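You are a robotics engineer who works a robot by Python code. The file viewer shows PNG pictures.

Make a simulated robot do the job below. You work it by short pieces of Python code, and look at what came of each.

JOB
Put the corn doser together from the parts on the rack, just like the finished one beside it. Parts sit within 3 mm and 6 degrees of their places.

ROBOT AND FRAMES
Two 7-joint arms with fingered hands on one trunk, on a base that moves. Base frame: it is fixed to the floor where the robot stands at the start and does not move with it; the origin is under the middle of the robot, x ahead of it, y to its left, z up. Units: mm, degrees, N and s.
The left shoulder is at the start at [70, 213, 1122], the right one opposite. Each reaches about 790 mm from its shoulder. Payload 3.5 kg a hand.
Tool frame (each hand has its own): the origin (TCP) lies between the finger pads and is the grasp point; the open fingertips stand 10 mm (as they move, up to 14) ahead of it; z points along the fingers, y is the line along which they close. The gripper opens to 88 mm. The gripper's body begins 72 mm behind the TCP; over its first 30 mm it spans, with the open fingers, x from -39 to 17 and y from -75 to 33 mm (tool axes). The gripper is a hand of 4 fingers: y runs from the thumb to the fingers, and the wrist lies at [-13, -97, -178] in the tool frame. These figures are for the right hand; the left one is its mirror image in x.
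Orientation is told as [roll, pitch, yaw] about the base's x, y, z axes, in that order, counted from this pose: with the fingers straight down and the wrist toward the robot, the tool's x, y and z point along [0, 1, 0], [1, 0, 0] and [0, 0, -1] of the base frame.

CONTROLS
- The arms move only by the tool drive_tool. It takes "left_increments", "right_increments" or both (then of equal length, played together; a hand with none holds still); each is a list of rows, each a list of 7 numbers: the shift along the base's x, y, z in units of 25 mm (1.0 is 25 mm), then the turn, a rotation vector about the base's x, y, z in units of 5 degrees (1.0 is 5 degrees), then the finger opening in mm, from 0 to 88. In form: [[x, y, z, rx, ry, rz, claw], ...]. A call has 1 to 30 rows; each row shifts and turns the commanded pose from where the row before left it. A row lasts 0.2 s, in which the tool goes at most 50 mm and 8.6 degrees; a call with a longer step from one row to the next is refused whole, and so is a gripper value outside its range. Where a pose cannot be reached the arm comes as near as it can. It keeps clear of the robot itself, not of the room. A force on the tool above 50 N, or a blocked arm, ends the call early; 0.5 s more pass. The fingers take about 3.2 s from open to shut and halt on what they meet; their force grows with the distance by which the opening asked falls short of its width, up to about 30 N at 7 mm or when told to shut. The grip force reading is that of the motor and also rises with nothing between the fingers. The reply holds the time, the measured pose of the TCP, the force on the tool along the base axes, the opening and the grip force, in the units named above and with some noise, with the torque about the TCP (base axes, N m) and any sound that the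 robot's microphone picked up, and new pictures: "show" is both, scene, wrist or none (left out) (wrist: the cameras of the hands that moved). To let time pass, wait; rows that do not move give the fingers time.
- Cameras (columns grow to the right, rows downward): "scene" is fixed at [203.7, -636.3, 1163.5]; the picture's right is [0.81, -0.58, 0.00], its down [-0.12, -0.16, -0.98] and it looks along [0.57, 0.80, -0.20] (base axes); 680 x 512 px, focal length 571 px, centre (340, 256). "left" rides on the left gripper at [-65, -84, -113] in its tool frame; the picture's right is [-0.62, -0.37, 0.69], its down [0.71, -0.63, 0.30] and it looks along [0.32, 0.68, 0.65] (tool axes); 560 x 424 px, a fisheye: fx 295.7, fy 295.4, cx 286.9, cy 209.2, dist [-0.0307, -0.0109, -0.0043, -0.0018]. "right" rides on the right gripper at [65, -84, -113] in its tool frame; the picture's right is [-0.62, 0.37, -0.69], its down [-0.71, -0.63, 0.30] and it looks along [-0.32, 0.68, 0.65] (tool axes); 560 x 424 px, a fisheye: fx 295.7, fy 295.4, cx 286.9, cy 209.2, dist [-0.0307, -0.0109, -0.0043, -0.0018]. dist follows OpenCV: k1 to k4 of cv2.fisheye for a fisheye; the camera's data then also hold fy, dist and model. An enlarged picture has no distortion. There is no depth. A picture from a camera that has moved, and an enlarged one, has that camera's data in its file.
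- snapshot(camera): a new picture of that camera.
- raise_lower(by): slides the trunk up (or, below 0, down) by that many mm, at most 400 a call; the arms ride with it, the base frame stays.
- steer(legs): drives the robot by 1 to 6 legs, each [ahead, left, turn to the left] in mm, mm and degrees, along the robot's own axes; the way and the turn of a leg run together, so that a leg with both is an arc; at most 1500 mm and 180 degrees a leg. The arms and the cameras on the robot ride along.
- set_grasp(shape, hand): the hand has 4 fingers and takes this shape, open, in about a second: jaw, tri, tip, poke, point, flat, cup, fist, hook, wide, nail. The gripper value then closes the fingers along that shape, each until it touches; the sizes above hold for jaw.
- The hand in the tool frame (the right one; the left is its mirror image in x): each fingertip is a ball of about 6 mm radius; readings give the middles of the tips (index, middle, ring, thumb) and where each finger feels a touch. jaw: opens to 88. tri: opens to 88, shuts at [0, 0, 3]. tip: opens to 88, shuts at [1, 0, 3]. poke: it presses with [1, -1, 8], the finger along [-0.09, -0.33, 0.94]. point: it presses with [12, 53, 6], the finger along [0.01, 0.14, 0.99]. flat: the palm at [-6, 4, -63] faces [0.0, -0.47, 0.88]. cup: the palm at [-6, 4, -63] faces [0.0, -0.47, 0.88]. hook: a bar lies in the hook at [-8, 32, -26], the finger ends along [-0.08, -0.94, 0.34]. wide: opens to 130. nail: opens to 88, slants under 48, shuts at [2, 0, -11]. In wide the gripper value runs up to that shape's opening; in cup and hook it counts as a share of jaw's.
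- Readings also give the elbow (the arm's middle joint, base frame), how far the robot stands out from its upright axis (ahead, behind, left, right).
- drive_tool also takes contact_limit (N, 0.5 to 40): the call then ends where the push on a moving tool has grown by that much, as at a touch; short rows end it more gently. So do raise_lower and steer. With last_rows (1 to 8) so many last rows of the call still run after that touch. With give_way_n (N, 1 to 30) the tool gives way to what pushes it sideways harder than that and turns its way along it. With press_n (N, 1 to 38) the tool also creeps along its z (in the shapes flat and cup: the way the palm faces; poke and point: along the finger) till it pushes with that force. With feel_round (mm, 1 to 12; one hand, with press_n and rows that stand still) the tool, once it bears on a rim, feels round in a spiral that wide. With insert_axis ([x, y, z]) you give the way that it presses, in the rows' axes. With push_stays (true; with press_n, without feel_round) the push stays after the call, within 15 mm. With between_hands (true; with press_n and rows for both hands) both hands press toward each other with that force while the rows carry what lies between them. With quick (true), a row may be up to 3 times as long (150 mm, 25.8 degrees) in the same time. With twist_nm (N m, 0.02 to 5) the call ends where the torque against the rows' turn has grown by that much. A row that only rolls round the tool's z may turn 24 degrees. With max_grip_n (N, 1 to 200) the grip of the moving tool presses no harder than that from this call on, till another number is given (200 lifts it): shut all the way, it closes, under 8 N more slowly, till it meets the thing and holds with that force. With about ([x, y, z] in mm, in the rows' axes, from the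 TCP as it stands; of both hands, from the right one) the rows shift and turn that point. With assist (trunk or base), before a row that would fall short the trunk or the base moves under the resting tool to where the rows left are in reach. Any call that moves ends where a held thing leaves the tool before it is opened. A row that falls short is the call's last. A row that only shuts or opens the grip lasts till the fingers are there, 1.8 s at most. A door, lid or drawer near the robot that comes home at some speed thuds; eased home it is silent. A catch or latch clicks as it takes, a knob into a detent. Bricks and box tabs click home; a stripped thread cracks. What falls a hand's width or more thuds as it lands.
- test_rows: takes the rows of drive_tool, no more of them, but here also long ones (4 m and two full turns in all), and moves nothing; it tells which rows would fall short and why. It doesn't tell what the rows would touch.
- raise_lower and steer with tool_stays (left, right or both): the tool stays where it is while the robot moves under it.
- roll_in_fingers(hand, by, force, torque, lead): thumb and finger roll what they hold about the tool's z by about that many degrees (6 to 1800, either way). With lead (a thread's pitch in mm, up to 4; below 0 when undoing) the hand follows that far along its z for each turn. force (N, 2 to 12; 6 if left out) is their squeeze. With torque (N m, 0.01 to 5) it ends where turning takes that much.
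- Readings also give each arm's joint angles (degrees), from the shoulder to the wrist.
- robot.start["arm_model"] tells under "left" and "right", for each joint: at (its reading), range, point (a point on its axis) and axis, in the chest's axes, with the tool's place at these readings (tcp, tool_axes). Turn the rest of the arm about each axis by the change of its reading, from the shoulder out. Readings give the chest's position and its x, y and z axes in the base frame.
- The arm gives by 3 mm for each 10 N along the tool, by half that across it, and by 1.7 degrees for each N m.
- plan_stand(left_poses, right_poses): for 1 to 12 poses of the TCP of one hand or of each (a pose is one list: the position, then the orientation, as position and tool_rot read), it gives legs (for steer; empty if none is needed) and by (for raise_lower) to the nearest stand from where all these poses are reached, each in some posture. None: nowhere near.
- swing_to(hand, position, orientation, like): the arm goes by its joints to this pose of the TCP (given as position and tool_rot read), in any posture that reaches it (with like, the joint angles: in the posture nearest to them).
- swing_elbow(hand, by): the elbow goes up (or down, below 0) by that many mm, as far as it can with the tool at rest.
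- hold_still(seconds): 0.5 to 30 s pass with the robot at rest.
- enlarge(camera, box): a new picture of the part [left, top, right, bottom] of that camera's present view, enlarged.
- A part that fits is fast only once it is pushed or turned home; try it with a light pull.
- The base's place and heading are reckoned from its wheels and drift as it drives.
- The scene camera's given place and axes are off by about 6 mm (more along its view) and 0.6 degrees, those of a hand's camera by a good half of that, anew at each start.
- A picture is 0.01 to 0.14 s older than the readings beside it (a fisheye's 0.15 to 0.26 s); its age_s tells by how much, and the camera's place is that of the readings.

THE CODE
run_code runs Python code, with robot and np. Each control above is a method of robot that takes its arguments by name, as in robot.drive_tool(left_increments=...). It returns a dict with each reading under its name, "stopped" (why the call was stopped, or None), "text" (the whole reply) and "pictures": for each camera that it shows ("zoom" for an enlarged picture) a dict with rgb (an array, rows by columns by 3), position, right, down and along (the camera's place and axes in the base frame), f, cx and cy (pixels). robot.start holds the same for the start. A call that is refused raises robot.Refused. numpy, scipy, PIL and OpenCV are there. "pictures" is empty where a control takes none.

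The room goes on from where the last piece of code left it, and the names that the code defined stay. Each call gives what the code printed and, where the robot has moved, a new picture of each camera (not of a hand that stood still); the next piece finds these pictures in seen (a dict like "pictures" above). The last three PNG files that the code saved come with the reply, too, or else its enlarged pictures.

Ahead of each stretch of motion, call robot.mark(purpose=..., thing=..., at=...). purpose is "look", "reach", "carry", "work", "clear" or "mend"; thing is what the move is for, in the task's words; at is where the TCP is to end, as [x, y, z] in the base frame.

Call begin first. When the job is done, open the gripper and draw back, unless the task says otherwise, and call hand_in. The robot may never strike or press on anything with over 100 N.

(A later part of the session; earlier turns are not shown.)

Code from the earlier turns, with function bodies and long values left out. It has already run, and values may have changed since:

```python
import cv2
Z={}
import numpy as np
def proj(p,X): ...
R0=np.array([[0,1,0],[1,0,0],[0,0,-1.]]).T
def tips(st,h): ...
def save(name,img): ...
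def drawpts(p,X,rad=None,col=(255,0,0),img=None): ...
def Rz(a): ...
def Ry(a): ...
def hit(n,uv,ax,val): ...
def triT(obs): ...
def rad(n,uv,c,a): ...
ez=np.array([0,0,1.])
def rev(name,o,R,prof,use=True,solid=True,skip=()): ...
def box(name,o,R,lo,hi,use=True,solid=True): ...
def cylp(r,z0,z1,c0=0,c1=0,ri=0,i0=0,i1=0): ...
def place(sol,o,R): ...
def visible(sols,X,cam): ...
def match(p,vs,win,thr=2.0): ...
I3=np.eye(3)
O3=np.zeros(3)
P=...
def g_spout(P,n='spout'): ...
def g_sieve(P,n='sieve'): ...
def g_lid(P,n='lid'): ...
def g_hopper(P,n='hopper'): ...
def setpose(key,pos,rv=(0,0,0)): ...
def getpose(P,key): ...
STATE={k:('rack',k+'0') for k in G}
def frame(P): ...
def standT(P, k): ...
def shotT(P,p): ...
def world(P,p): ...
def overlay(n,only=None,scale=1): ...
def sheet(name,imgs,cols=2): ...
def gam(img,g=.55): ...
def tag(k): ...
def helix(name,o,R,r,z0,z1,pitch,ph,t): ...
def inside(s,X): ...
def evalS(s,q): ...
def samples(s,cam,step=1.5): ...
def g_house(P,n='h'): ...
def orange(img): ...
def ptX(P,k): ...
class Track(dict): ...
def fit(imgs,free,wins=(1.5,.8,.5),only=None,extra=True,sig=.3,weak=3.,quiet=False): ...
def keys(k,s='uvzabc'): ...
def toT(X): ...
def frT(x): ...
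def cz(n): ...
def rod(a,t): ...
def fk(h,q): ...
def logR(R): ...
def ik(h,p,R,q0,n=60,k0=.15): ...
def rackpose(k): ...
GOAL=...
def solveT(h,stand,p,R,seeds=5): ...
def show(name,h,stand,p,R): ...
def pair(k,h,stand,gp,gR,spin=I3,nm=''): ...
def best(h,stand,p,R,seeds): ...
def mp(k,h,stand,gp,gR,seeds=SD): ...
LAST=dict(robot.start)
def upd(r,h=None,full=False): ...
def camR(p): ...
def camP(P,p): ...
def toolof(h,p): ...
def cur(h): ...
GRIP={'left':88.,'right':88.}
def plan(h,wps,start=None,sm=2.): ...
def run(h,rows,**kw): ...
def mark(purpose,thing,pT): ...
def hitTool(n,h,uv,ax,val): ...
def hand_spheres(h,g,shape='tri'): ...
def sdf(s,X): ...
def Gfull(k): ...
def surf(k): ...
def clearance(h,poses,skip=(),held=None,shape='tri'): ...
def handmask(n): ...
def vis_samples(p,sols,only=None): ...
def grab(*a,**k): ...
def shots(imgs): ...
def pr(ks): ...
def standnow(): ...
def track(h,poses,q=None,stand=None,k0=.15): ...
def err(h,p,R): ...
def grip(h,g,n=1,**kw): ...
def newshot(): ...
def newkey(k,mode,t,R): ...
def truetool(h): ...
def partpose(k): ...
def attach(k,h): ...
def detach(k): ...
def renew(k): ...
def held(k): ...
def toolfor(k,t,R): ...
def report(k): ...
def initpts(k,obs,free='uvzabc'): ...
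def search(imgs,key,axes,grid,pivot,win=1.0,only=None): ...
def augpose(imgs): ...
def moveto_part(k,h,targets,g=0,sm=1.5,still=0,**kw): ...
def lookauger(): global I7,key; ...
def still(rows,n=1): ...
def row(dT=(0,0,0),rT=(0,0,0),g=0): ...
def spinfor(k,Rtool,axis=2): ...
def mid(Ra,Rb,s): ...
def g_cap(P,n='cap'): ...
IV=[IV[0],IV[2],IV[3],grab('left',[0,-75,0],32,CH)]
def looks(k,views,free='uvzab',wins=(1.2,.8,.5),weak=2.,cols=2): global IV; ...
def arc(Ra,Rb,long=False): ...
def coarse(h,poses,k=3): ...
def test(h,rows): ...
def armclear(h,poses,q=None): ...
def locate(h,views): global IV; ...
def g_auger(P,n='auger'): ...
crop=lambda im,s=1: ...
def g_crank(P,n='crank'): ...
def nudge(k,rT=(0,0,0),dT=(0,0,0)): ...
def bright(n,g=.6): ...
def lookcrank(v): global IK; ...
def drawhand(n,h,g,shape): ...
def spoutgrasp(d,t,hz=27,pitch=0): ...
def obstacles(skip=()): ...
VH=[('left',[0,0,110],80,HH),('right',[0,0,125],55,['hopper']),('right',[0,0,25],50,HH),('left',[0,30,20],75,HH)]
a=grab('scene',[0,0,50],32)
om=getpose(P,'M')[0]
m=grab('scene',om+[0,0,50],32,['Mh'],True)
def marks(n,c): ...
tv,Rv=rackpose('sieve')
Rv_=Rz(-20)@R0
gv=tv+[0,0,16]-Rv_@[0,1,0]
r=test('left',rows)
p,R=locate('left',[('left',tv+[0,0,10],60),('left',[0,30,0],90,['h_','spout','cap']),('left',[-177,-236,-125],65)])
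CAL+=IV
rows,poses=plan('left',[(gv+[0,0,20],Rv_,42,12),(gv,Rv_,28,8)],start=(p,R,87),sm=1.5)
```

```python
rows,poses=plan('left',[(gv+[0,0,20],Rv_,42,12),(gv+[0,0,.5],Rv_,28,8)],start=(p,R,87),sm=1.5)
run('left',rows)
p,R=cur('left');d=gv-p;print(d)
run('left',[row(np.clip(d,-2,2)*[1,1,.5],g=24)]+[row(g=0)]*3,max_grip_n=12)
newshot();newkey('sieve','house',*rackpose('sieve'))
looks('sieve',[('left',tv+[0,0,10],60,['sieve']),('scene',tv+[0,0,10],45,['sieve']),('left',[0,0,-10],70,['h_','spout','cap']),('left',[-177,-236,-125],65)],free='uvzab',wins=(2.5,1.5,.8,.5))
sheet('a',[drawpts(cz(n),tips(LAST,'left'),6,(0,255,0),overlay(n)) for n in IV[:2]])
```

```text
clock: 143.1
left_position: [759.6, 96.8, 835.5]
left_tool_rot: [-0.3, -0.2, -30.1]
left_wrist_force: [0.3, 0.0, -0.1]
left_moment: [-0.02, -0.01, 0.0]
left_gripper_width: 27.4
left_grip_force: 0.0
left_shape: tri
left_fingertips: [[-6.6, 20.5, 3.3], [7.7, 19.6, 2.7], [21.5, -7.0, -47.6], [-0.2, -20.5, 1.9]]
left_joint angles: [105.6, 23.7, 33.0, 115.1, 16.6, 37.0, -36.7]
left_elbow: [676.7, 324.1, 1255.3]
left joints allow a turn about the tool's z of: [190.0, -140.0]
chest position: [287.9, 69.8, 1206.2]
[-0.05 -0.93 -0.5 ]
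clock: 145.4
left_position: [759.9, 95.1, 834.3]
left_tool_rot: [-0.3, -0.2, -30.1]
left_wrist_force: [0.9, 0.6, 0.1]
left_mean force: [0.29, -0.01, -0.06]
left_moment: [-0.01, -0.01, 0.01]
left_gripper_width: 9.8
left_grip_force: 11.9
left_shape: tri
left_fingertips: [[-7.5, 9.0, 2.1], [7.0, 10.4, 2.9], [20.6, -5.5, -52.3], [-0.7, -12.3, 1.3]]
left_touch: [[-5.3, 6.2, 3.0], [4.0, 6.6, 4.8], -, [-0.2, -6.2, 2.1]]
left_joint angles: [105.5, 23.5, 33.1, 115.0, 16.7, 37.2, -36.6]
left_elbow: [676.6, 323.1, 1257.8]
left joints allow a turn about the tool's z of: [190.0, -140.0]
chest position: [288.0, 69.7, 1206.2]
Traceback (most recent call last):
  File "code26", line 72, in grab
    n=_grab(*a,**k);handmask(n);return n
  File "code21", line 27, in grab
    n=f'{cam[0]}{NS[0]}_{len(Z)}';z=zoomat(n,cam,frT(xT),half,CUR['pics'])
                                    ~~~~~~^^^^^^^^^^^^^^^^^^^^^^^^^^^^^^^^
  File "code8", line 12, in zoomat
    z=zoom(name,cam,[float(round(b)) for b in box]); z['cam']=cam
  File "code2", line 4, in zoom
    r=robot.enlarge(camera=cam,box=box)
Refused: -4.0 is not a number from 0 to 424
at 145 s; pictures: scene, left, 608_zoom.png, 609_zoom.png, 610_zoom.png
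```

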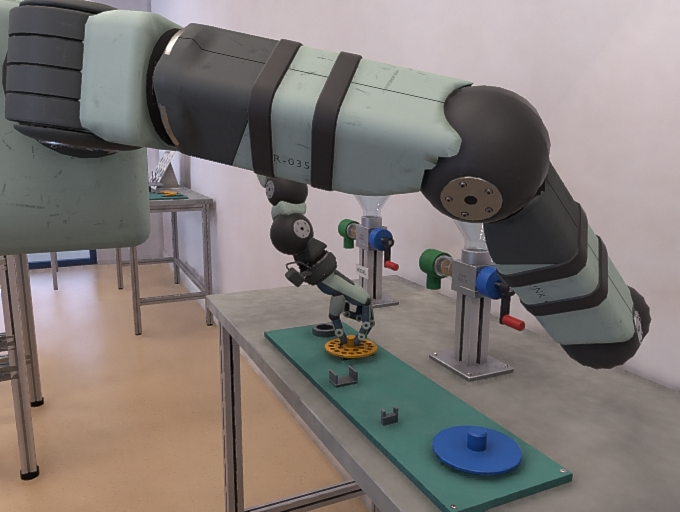

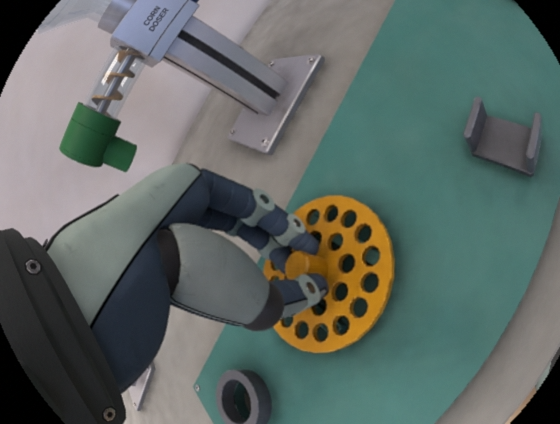

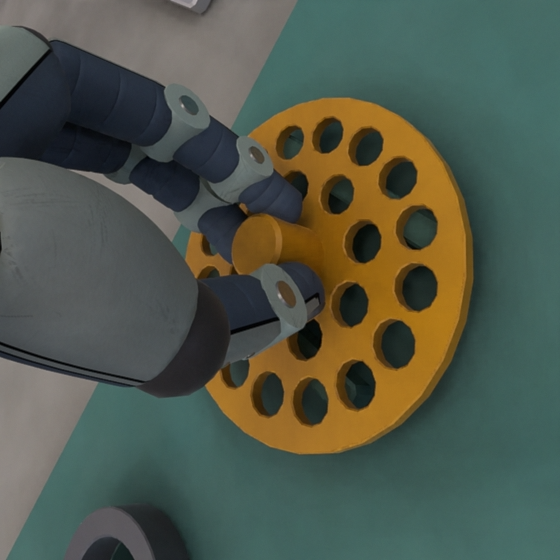

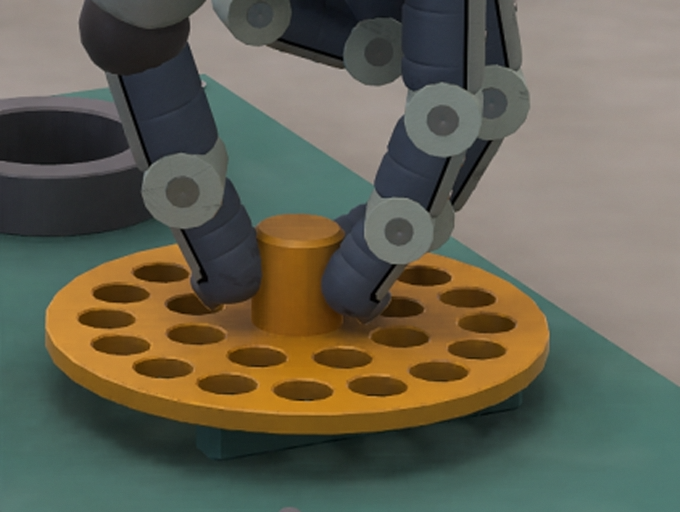

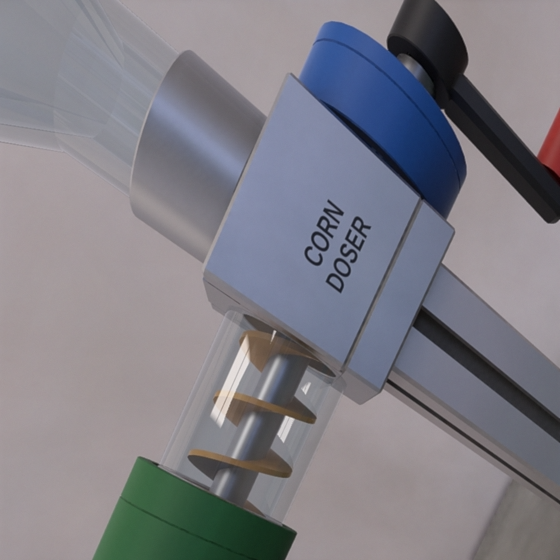

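```python
looks('sieve',[('left',tv+[0,0,10],60,['sieve']),('scene',tv+[0,0,10],45,['sieve']),('left',[0,30,-10],80,['h_','spout','cap'])],free='uvzab',wins=(2.5,1.5,.8,.5))
def topview(n,c,half=50,res=5):
    g=np.arange(-half,half,1/res);U,V=np.meshgrid(g[::-1],g[::-1],indexing='ij')
    uv=proj(cz(n),frT(np.c_[U.ravel(),V.ravel(),0*U.ravel()]+c))-.5
    return cv2.remap(Z[n]['rgb'],uv[:,0].reshape(U.shape).astype('f4'),uv[:,1].reshape(U.shape).astype('f4'),cv2.INTER_CUBIC)
ims=[topview('l53_246',tv+[0,0,3.7]),gam(topview('l_model',om+[0,0,P['sieveM.z']+3.7]),.6),gam(topview('m_top',om+[0,0,P['sieveM.z']+3.7]),.6)]
for im in ims:im[250,::4]=255;im[::4,250]=255
sheet('b',ims,3)
```

```text
l56_252:0.07(154) s56_253:0.08(189) l56_254:0.15(407)
sh56l.u=0.66~0.17, sh56l.v=0.88~0.21, sh56l.z=0.85~0.16, sh56l.a=0.05~0.04, sh56l.b=-0.02~0.06, sh56l.c=0.03~0.07, sieve56h.u=-166.78~0.14, sieve56h.v=105.40~0.25, sieve56h.z=-131.17~0.11, sieve56h.a=0.02~0.11, sieve56h.b=0.63~0.11
sieve at [-166.78  105.4  -131.17] off goal [-166.78  105.4  -237.57] rot [0.02 0.63 0.  ]
at 145 s; pictures: a.png, b.png
```

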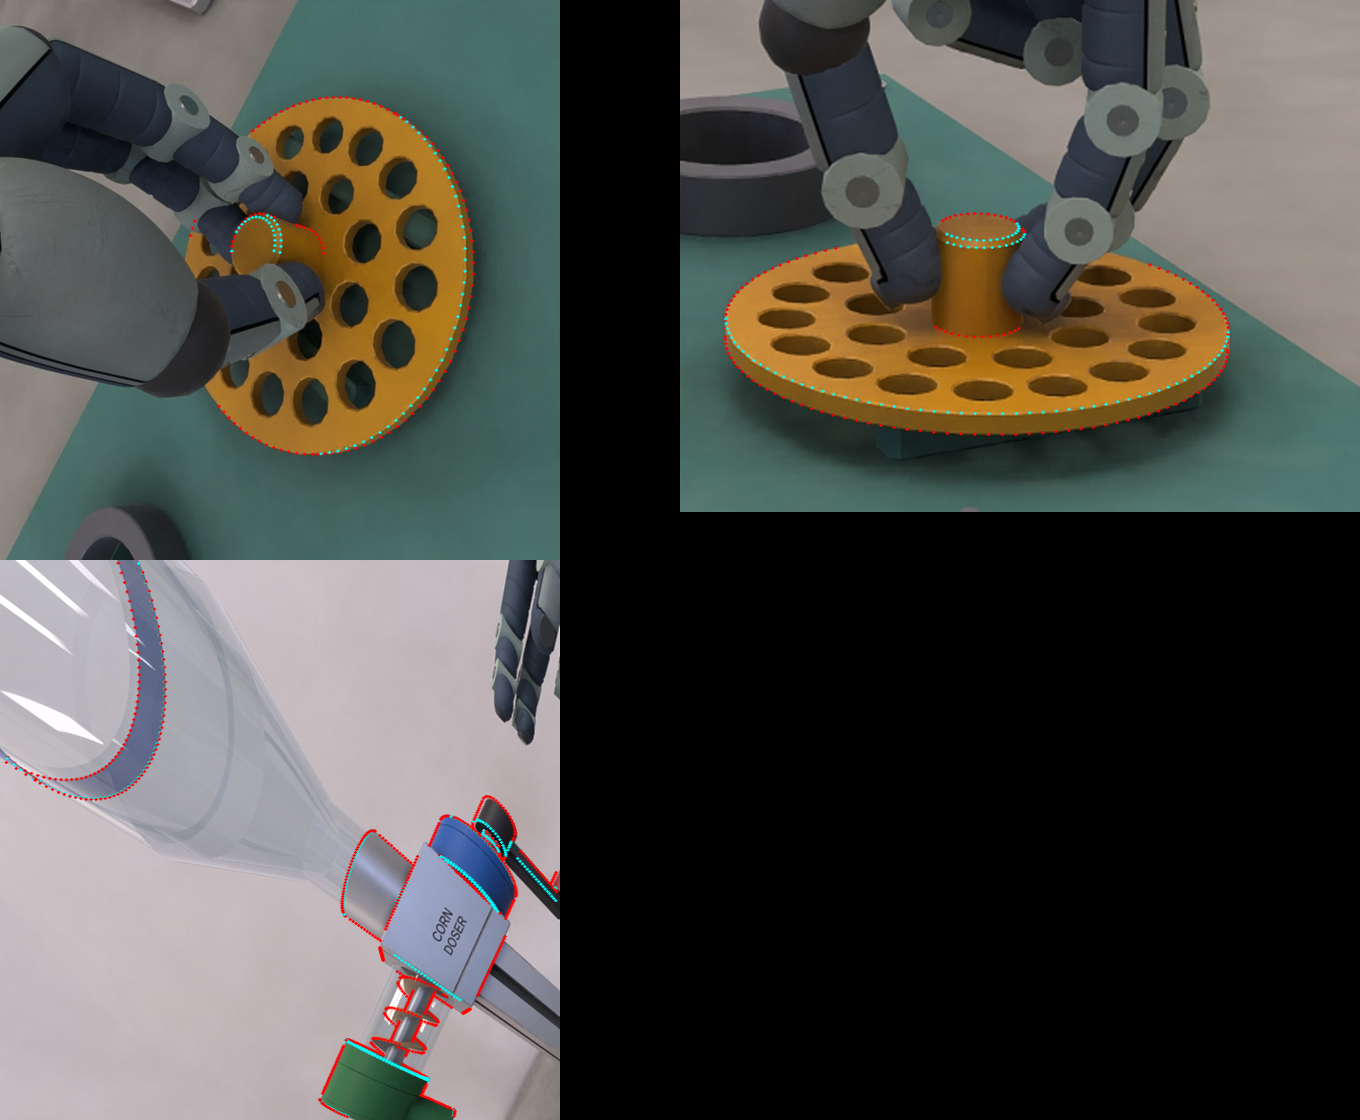

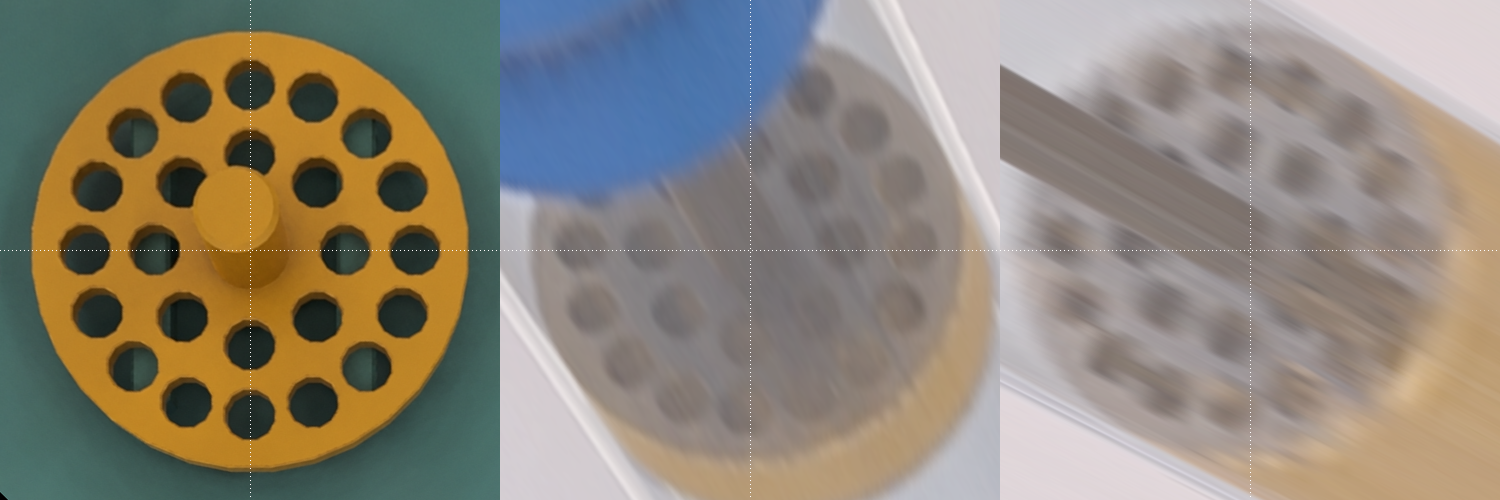

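```python
attach('sieve','left')
p0,Rc=truetool('left');p1,R1=toolfor('sieve',[0,0,143],I3)
rows,poses=plan('left',[(p0+[0,0,18],Rc,0,11),([-135,85,165],R1,0,36),(p1+[-25,15,26],R1,0,30),(p1+[0,0,14],R1,0,18),(p1,R1,0,10)],start=(p0,Rc,0),sm=3)
clearance('left',poses,held=held('sieve'));track('left',poses);r=test('left',rows);assert 'every row' in r['text']
ob=obstacles(('sieve',));hd=held('sieve');dmin=[min(sdf(s,p+(hd[1]+surf('sieve')@hd[2].T)@R.T).min() for s in ob) for p,R,g in poses];assert min(dmin[3:-4])>14
mark('carry','yellow sieve',toolfor('sieve',[0,0,106],I3)[0]);run('left',still(rows,2))
VH_=['hopper','sieve','cap','crank','h_blk']
VV=[('left',[0,0,135],75,VH_),('right',[0,0,125],55,['hopper','sieve']),('right',[0,0,25],50,['h_','cap']),('left',[0,-45,0],60,['cap','h_blk'])]
def looktop(k,views,wins=(3,2,1.5,.8,.5)):
    global IV
    newshot();key=renew(k);IV=[grab(*v) for v in views]
    fit(IV,shots(IV),wins=(2,1.2,.8),extra=False,quiet=True,only=['hopper','cap','h_blk','h_sock','spout'])
    fit(IV,shots(IV)+keys(key,'uvzab'),wins=wins,extra=False);report(k);print(held(k)[1] if STATE[k][0]!='house' else '');sheet('a',[overlay(n) for n in IV[:4]])
looktop('sieve',VV)
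```

```text
15:rack/8:rack 17:rack/10:rack 22:rack/16:rack 38:rack/31:rack 63:rack/56:rack 94:spout/89:rack 92:spout/89:spout 96:hopper_c/86:spout 87:hopper_w/88:hopper_c 82:hopper_band/77:hopper_w 78:hopper_band/69:hopper_band 74:hopper_band/55:hopper_band 62:hopper_band/37:hopper_band 45:hopper_band/24:hopper_band 37:hopper_band/28:hopper_band 36:hopper_w/30:hopper_band 39:hopper_w/28:hopper_band 40:hopper_w/21:hopper_band 35:hopper_w/14:hopper_w 30:hopper_w/10:hopper_w 29:hopper_w/8:hopper_w
margins [29, 29, 28, 27, 25, 23, 22, 21, 22, 24, 27, 30, 30, 31, 32, 33, 31, 28, 27, 27, 27] end [122.   5.  59.  68.  48. -13. -38.]
20 rows: every row is in reach
clock: 150.5
left_position: [904.6, -38.6, 1107.7]
left_tool_rot: [0.1, -0.6, -30.0]
left_wrist_force: [0.2, -0.4, -0.4]
left_mean force: [0.02, 0.02, -0.52]
left_moment: [0.03, -0.04, -0.02]
left_gripper_width: 10.1
left_grip_force: 11.6
left_shape: tri
left_fingertips: [[-7.6, 8.9, 2.5], [7.0, 10.4, 2.9], [21.5, -3.5, -55.6], [-1.5, -11.3, 2.5]]
left_touch: [[-5.6, 7.6, 2.6], [4.0, 6.5, 4.4], -, [-0.5, -6.9, 2.0]]
left_joint angles: [129.0, 1.8, 45.4, 72.3, 35.5, -17.7, -27.3]
left_elbow: [627.4, 212.2, 1375.7]
left joints allow a turn about the tool's z of: [70.0, -40.0]
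chest position: [287.9, 68.7, 1206.5]
l57_255:0.17(784) r57_256:0.10(487) r57_257:0.06(478) l57_258:0.13(206)
sh57l.u=0.82~0.08, sh57l.v=-0.95~0.07, sh57l.z=-0.11~0.16, sh57l.a=0.04~0.03, sh57l.b=-0.08~0.03, sh57l.c=-0.05~0.06, sh57r.u=-0.62~0.16, sh57r.v=0.06~0.12, sh57r.z=0.31~0.12, sh57r.a=0.09~0.04, sh57r.b=0.02~0.04, sh57r.c=-0.02~0.06, sieve57l.u=0.54~0.09, sieve57l.v=-0.42~0.09, sieve57l.z=15.70~0.16, sieve57l.a=2.61~0.13, sieve57l.b=0.74~0.17
sieve at [  0.66  -0.38 141.73] off goal [ 0.66 -0.38 35.33] rot [1.77 2.05 0.03]
[ 0.54 -0.42 15.7 ]
at 151 s; pictures: scene, left, a.png
```

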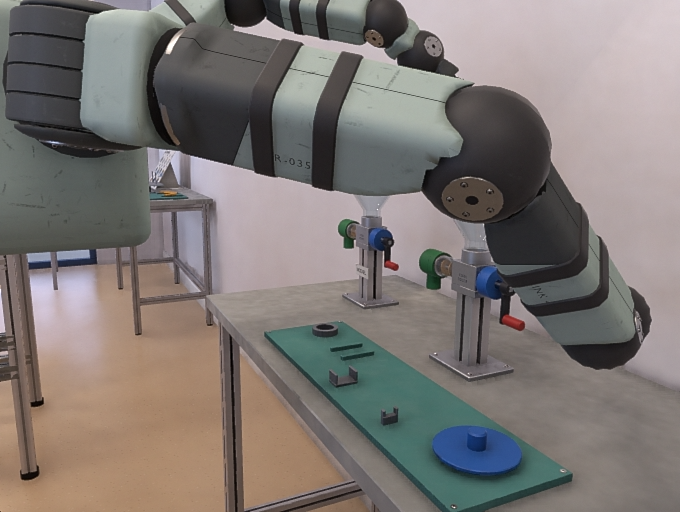

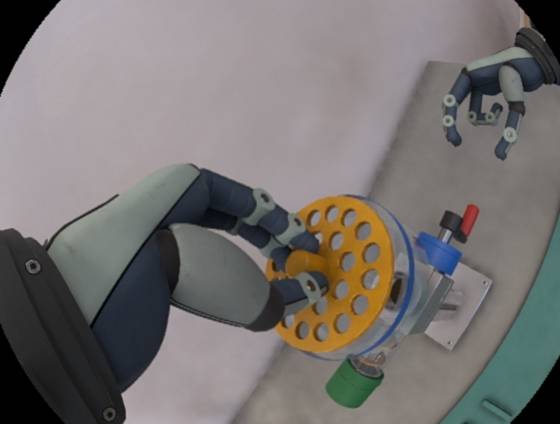

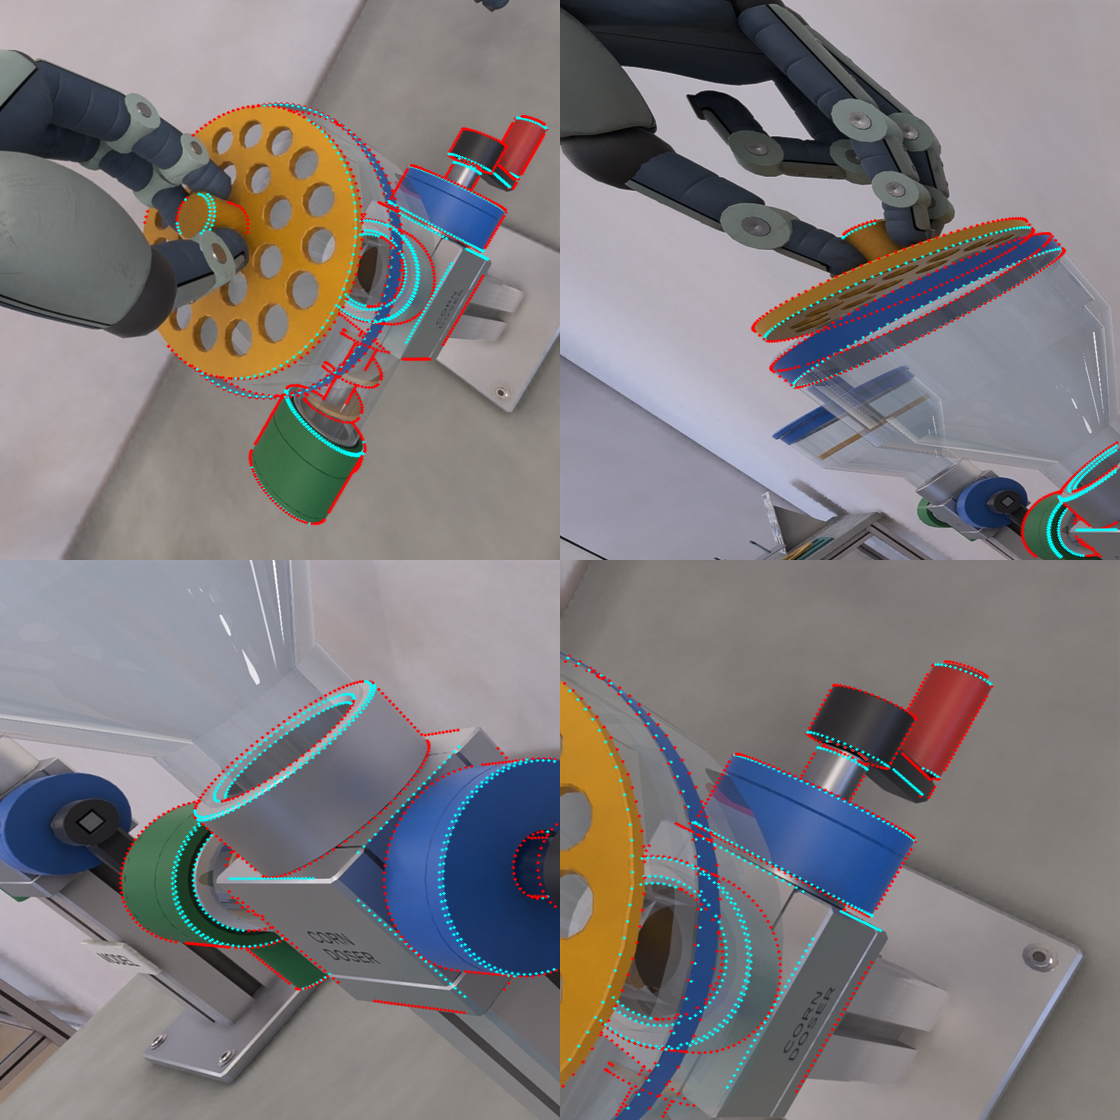

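```python
rows,poses=moveto_part('sieve','left',[([0,0,139.5],I3,1.8),([0,0,132],I3,2.5),([0,0,110],I3,5),([0,0,104],I3,2)],sm=.8)
run('left',still(rows,2),contact_limit=3.5)
VV=[('left',[0,0,120],75,VH_),('right',[0,0,118],55,['hopper','sieve']),('right',[0,0,25],50,['h_','cap']),('left',[0,-45,0],60,['cap','h_blk'])]
looktop('sieve',VV);sheet('a',[overlay(n) for n in IV[:2]])
```

```text
clock: 153.7
left_position: [904.7, -37.5, 1072.5]
left_tool_rot: [-1.2, -3.3, -30.0]
left_wrist_force: [-0.8, 0.4, 0.9]
left_mean force: [0.51, 0.12, 1.32]
left_moment: [-0.01, 0.02, 0.04]
left_gripper_width: 10.2
left_grip_force: 12.2
left_shape: tri
left_fingertips: [[-7.6, 8.9, 2.5], [6.7, 8.3, 2.6], [21.5, -3.5, -55.6], [-1.5, -11.3, 2.5]]
left_touch: [[-6.2, 5.5, 2.9], [5.1, 6.4, 2.3], -, [-1.0, -7.0, 1.8]]
left_joint angles: [125.1, 5.0, 46.9, 77.8, 33.5, -8.1, -27.1]
left_elbow: [641.4, 226.0, 1362.3]
left joints allow a turn about the tool's z of: [80.0, -50.0]
chest position: [287.7, 69.8, 1207.6]
l58_259:0.16(821) r58_260:0.10(451) r58_261:0.06(453) l58_262:0.08(224)
sh58r.u=1.97~0.16, sh58r.v=-0.28~0.12, sh58r.z=-0.59~0.13, sh58r.a=0.05~0.05, sh58r.b=-0.02~0.04, sh58r.c=-0.11~0.06, sh58l.u=-0.71~0.08, sh58l.v=-0.61~0.05, sh58l.z=0.67~0.11, sh58l.a=-0.05~0.03, sh58l.b=-0.14~0.03, sh58l.c=-0.01~0.06, sieve58l.u=0.76~0.10, sieve58l.v=-0.44~0.10, sieve58l.z=15.46~0.13, sieve58l.a=0.21~0.11, sieve58l.b=0.08~0.11
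sieve at [ -0.72   0.47 106.19] off goal [-0.72  0.47 -0.21] rot [-0.08  0.2  -0.  ]
[ 0.76 -0.44 15.46]
at 154 s; pictures: scene, left, a.png
```

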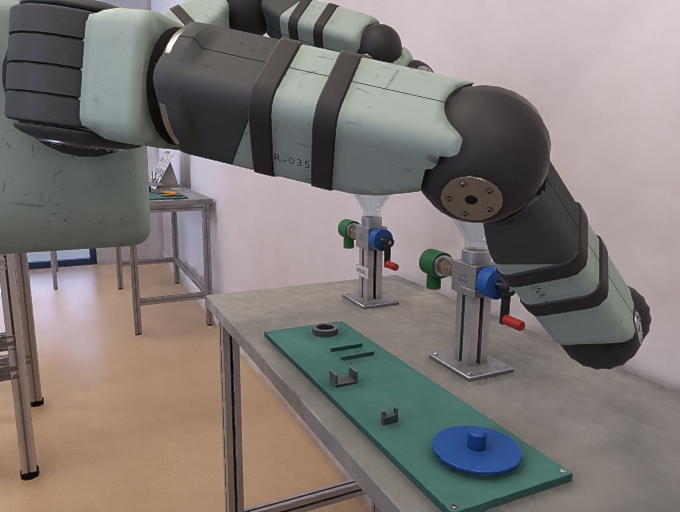

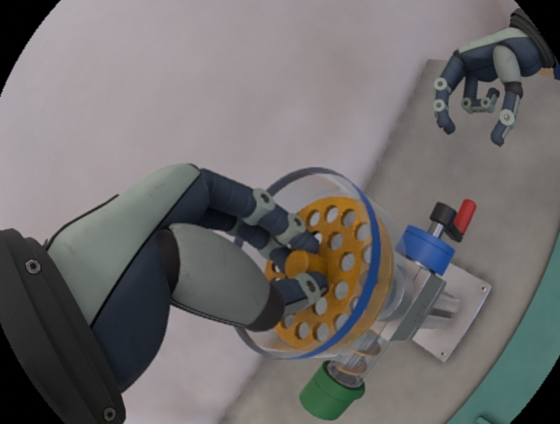

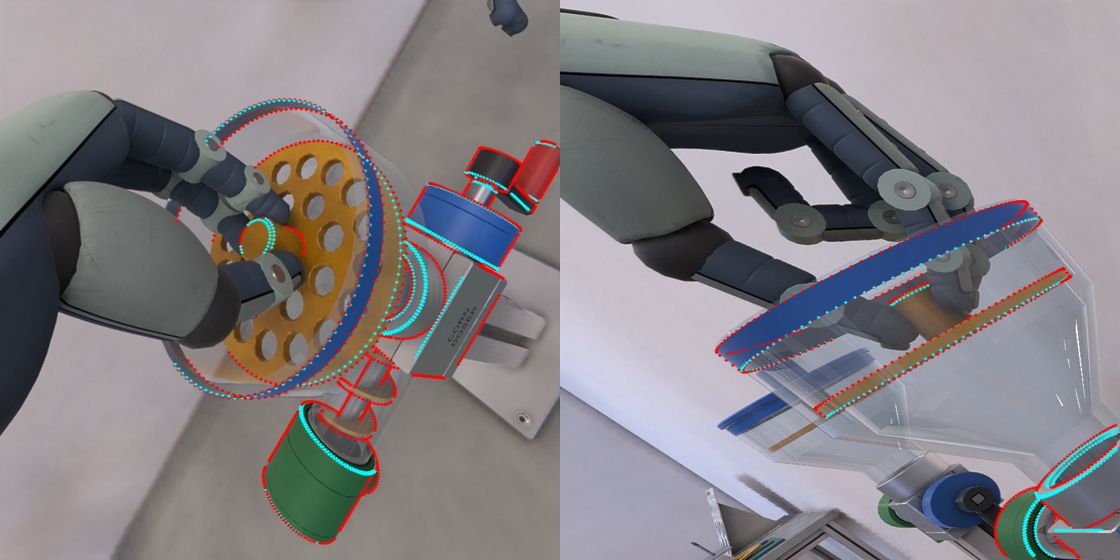

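```python
detach('sieve');p,R=truetool('left');park=np.array([-95,150,215.])
rows,poses=plan('left',[(p+[0,0,45],R,25,15),(park,Rv_,45,32)],start=(p,R,25),sm=2.5);clearance('left',poses);r=test('left',rows);assert 'every row' in r['text']
mark('clear','yellow sieve',park);run('left',np.vstack([row(g=25),rows]))
tl_,Rl=rackpose('lid');Rl_=Rz(20)@R0;gl=tl_+[0,0,17.5]-Rl_@[0,.8,0]
p,R=cur('right');f=arc(R,Rl_)
rows,poses=plan('right',[(gl+[45,10,110],f(.8),36,28),(gl+[0,0,32],Rl_,34,24),(gl+[0,0,.5],Rl_,34,11)],sm=2.5)
clearance('right',poses);armclear('right',poses);r=test('right',rows);assert 'every row' in r['text']
mark('reach','blue lid',gl);run('right',still(rows,2))
p,R=locate('right',[('right',tl_+[0,0,10],62),('right',[0,-40,-10],70,['h_','cap'])]);print(p-gl)
sheet('a',[drawpts(cz(n),tips(LAST,'right'),6,(0,255,0),overlay(n)) for n in (IV[0],grab('scene',gl,50),grab('scene',[0,0,115],50),grab('left',[0,0,115],60))])
```

```text
1:sieve 4:sieve 4:sieve_k 11:sieve_k 23:hopper_w 25:hopper_w 35:hopper_band 43:hopper_band 58:hopper_band 80:hopper_band 103:hopper_band 118:hopper_band 123:hopper_band
12 rows: every row is in reach
clock: 157.6
left_position: [836.4, 128.7, 1162.6]
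left_tool_rot: [-0.1, 0.1, -30.3]
left_wrist_force: [0.5, -0.1, 0.7]
left_moment: [0.0, -0.01, 0.03]
left_gripper_width: 43.8
left_grip_force: 0.1
left_shape: tri
left_fingertips: [[-7.0, 28.2, 3.9], [6.8, 28.8, 2.4], [21.6, -5.9, -47.4], [-0.1, -28.6, 3.3]]
left_joint angles: [150.0, 32.0, 42.4, 105.1, 40.9, -15.8, -35.2]
left_elbow: [560.3, 377.9, 1422.9]
left joints allow a turn about the tool's z of: [130.0, -90.0]
chest position: [288.2, 70.5, 1206.5]
62:crank_hd 62:crank_hd 63:crank_hd 66:crank_hd 73:crank_hd 82:crank_hd 92:crank_hd 103:crank_hd 107:lid_k 99:lid_k 88:lid_k 72:lid_k 52:lid_k 33:lid_k 18:lid_k 10:lid_k 6:lid_k 6:lid_k 4:lid
margins [41, 42, 45, 49, 54, 56, 50, 45, 39, 35, 30, 28, 26, 24, 24, 25, 26, 27, 27] end [113.  40.  13. 116.  -4.  27. -59.]
arm 129:rack 133:rack 143:rack 157:lid_k 169:lid_k 181:lid_k 192:lid_k 201:lid_k 210:lid_k 217:lid_k 216:lid_k 207:lid_k 192:lid_k 178:lid_k 166:lid_k 155:lid_k 146:lid_k 140:lid_k 138:lid_k
18 rows: every row is in reach
clock: 162.2
right_position: [689.3, -240.3, 833.8]
right_tool_rot: [0.1, 0.0, 10.1]
right_wrist_force: [-0.4, 0.7, -0.6]
right_mean force: [0.06, -0.11, 0.1]
right_moment: [0.0, -0.02, 0.01]
right_gripper_width: 34.2
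right_grip_force: 0.0
right_shape: tri
right_fingertips: [[7.0, 22.8, 3.8], [-6.8, 21.6, 3.0], [-20.6, -5.6, -46.6], [-0.6, -24.2, 2.3]]
right_joint angles: [115.1, 32.3, 5.3, 116.4, -11.9, 28.0, -55.4]
right_elbow: [522.1, -346.9, 1286.9]
right joints allow a turn about the tool's z of: [260.0, -190.0]
chest position: [288.0, 70.6, 1207.0]
r59_263:0.06(175) r59_264:0.09(66)
sh59r.u=1.17~0.10, sh59r.v=-0.33~0.07, sh59r.z=0.30~0.15, sh59r.a=0.01~0.06, sh59r.b=-0.03~0.06, sh59r.c=0.02~0.04
tool [-177.66 -236.51 -117.64] by readings [-177.13 -237.1  -116.7 ]
[ 0.25 -0.44 -1.22]
at 162 s; pictures: scene, right, left, a.png
```

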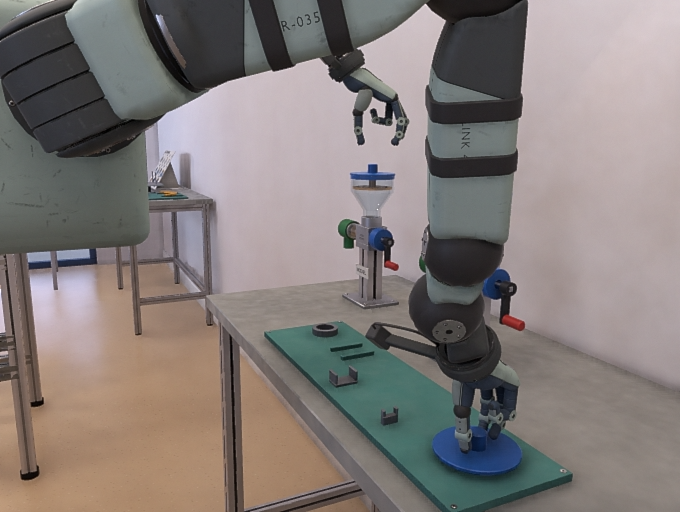

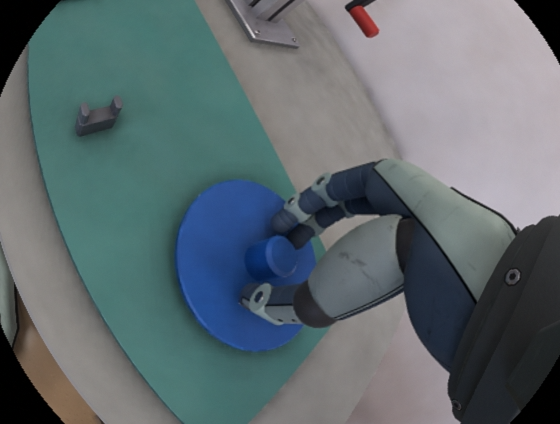

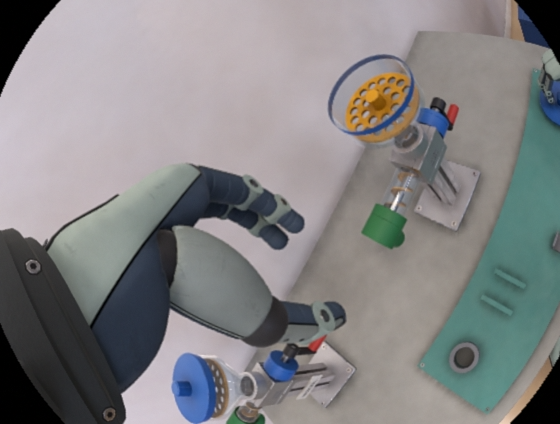

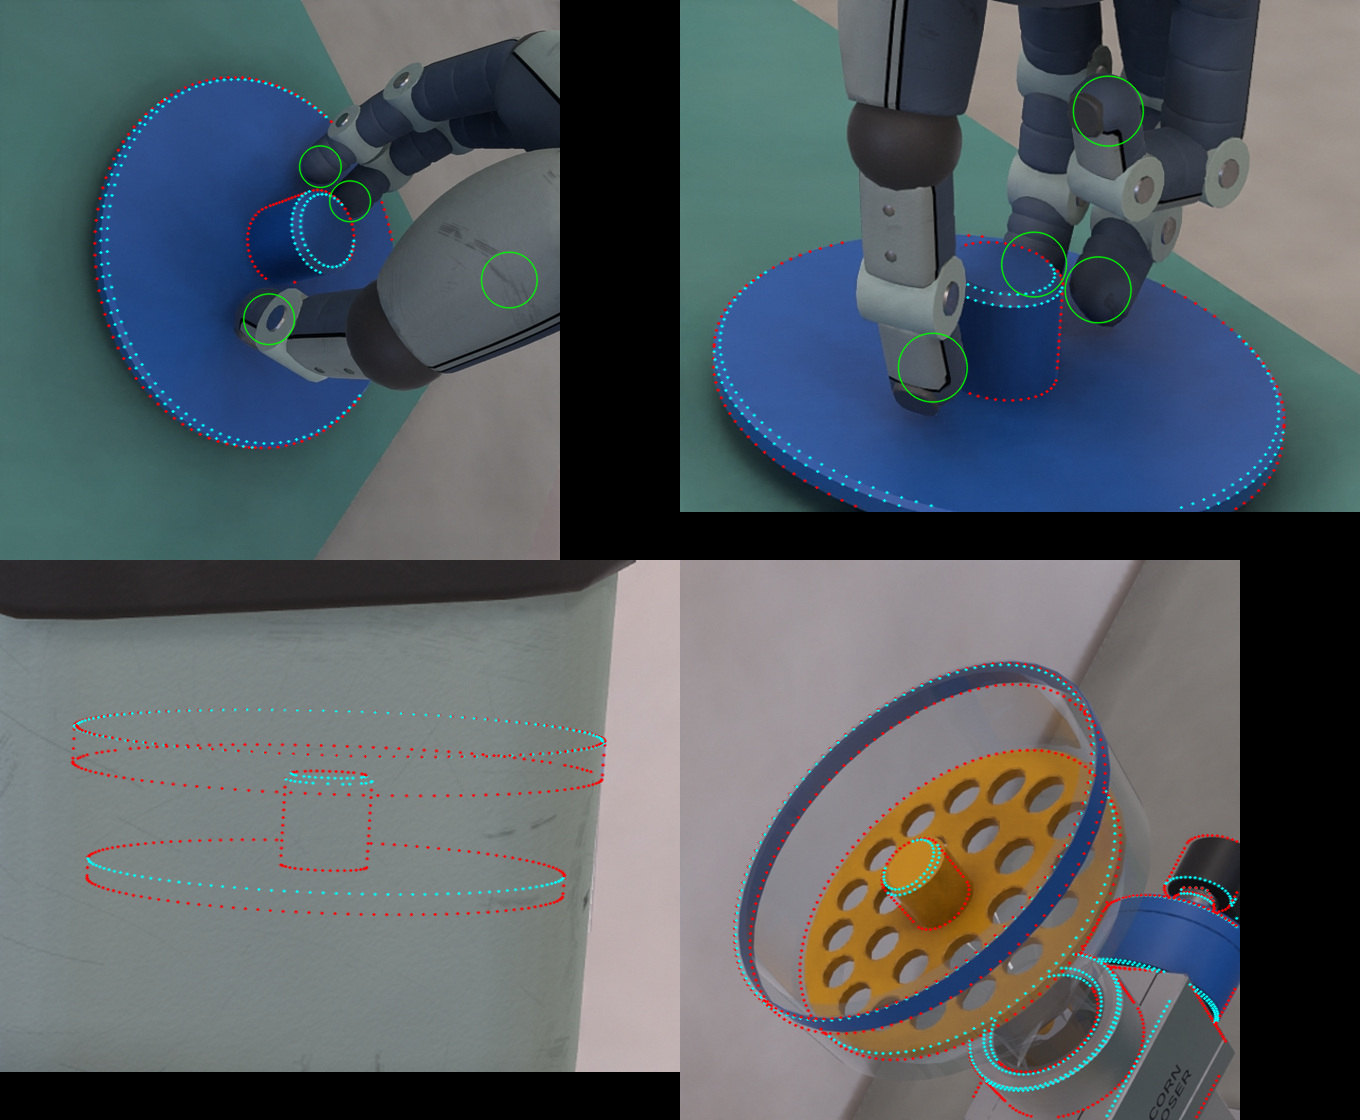

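```python
grip('right',0,4,max_grip_n=16)
assert all(not isinstance(t,str) and t is not None for t in [LAST['right_touch'][i] for i in(0,1,3)]),LAST['right_touch']
newshot();newkey('lid','house',*rackpose('lid'))
looks('lid',[('right',tl_+[0,0,10],62,['lid']),('scene',gl+[0,0,-8],50,['lid'])],free='uvzab',wins=(2.5,1.5,.8,.5))
attach('lid','right');print(held('lid')[1])
p0,Rc=truetool('right');p1,R1=toolfor('lid',[0,0,149],I3)
rows,poses=plan('right',[(p0+[0,0,18],Rc,0,11),([-115,-140,170],R1,0,36),(p1+[-20,-24,26],R1,0,30),(p1+[0,0,14],R1,0,18),(p1,R1,0,10)],start=(p0,Rc,0),sm=3)
clearance('right',poses,held=held('lid'));track('right',poses);r=test('right',rows);assert 'every row' in r['text']
ob=obstacles(('lid',));hd=held('lid');dmin=[min(sdf(s,p+(hd[1]+surf('lid')@hd[2].T)@R.T).min() for s in ob) for p,R,g in poses];assert min(dmin[3:-4])>20
mark('carry','blue lid',toolfor('lid',[0,0,136],I3)[0]);run('right',still(rows,2))
LH=['hopper','lid','spout','h_blk']
VL=[('right',[0,0,140],75,LH),('left',[0,0,135],65,['hopper','lid']),('scene',[0,0,135],50,['hopper','lid']),('left',[0,60,0],85,['spout','h_blk']),('right',[0,70,0],70,['spout','h_blk'])]
looktop('lid',VL)
```

```text
clock: 164.4
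right_position: [689.2, -240.4, 833.6]
right_tool_rot: [0.1, 0.0, 10.1]
right_wrist_force: [-0.2, 0.4, -0.6]
right_mean force: [0.05, 0.01, 0.25]
right_moment: [-0.03, 0.0, -0.01]
right_gripper_width: 13.7
right_grip_force: 16.5
right_shape: tri
right_fingertips: [[6.7, 13.0, 3.2], [-7.9, 11.4, 3.1], [-21.0, -5.9, -52.9], [-0.3, -14.4, 2.0]]
right_touch: [[6.0, 10.1, 3.5], [-5.2, 10.0, 4.9], -, [-0.4, -9.3, 2.3]]
right_joint angles: [115.0, 32.4, 5.3, 116.4, -11.9, 28.0, -55.4]
right_elbow: [524.1, -347.1, 1284.4]
right joints allow a turn about the tool's z of: [260.0, -190.0]
chest position: [288.0, 70.6, 1207.0]
r61_268:0.26(121) s61_269:0.04(146)
sh61r.u=0.03~0.43, sh61r.v=-0.45~0.37, sh61r.z=0.78~0.34, sh61r.a=-0.00~0.08, sh61r.b=-0.03~0.08, sh61r.c=-0.00~0.08, lid61h.u=-177.49~0.35, lid61h.v=-236.64~0.40, lid61h.z=-133.22~0.30, lid61h.a=0.16~0.11, lid61h.b=0.36~0.12
lid at [-177.49 -236.64 -133.22] off goal [-177.49 -236.64 -269.72] rot [0.16 0.36 0.  ]
[-0.29  1.23 15.98]
13:rack/6:rack 15:rack/8:rack 20:rack/13:rack 34:rack/27:rack 57:rack/50:rack 86:rack/77:cradle 117:rack/101:cradle 147:crank_hub/123:crank_hd 146:crank_hub/119:crank_hub 140:hopper_w/119:crank_hub 126:hopper_band/107:hopper_w 115:hopper_band/92:hopper_band 104:hopper_band/73:hopper_band 88:hopper_band/53:hopper_band 68:hopper_band/34:hopper_band 50:hopper_band/32:hopper_band 43:hopper_band/35:hopper_band 43:hopper_w/36:hopper_band 44:hopper_w/33:hopper_band 41:sieve_k/26:hopper_band 34:sieve_k/20:hopper_band 30:sieve_k/16:hopper_band 28:sieve_k/14:hopper_band
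margins [28, 27, 27, 25, 23, 21, 20, 20, 21, 22, 24, 24, 27, 30, 34, 36, 35, 33, 29, 27, 26, 26, 26] end [123.   3.  58.  66.  48. -15. -38.]
22 rows: every row is in reach
clock: 169.9
right_position: [903.3, -37.1, 1115.5]
right_tool_rot: [-0.3, -0.1, 10.5]
right_wrist_force: [-0.5, -0.3, -0.8]
right_mean force: [0.13, -0.09, -0.66]
right_moment: [-0.05, 0.0, 0.02]
right_gripper_width: 13.4
right_grip_force: 16.1
right_shape: tri
right_fingertips: [[7.9, 13.1, 2.8], [-7.9, 11.4, 3.1], [-20.9, -2.0, -54.3], [-0.3, -14.4, 2.0]]
right_touch: [[5.7, 10.2, 2.9], [-5.1, 10.5, 5.0], -, [-0.6, -9.9, 2.6]]
right_joint angles: [135.6, -6.7, 28.4, 73.0, 16.4, -24.6, -13.0]
right_elbow: [541.4, -145.4, 1398.2]
right joints allow a turn about the tool's z of: [20.0, -60.0]
chest position: [289.0, 70.5, 1208.0]
r62_270:0.13(501) l62_271:0.07(321) s62_272:0.05(503) l62_273:0.16(330) r62_274:0.08(235)
sh62r.u=1.44~0.08, sh62r.v=0.42~0.09, sh62r.z=-0.74~0.16, sh62r.a=0.00~0.04, sh62r.b=-0.12~0.04, sh62r.c=0.03~0.05, sh62l.u=-0.12~0.20, sh62l.v=0.73~0.16, sh62l.z=-0.47~0.13, sh62l.a=-0.03~0.04, sh62l.b=0.01~0.03, sh62l.c=0.03~0.05, lid62r.u=0.20~0.08, lid62r.v=0.70~0.09, lid62r.z=16.41~0.16, lid62r.a=0.25~0.07, lid62r.b=0.16~0.07
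lid at [  0.16   2.96 148.54] off goal [ 0.16  2.96 12.04] rot [-0.22  0.31  0.45]
[ 0.2   0.7  16.41]
at 170 s; pictures: scene, right, a.png
```

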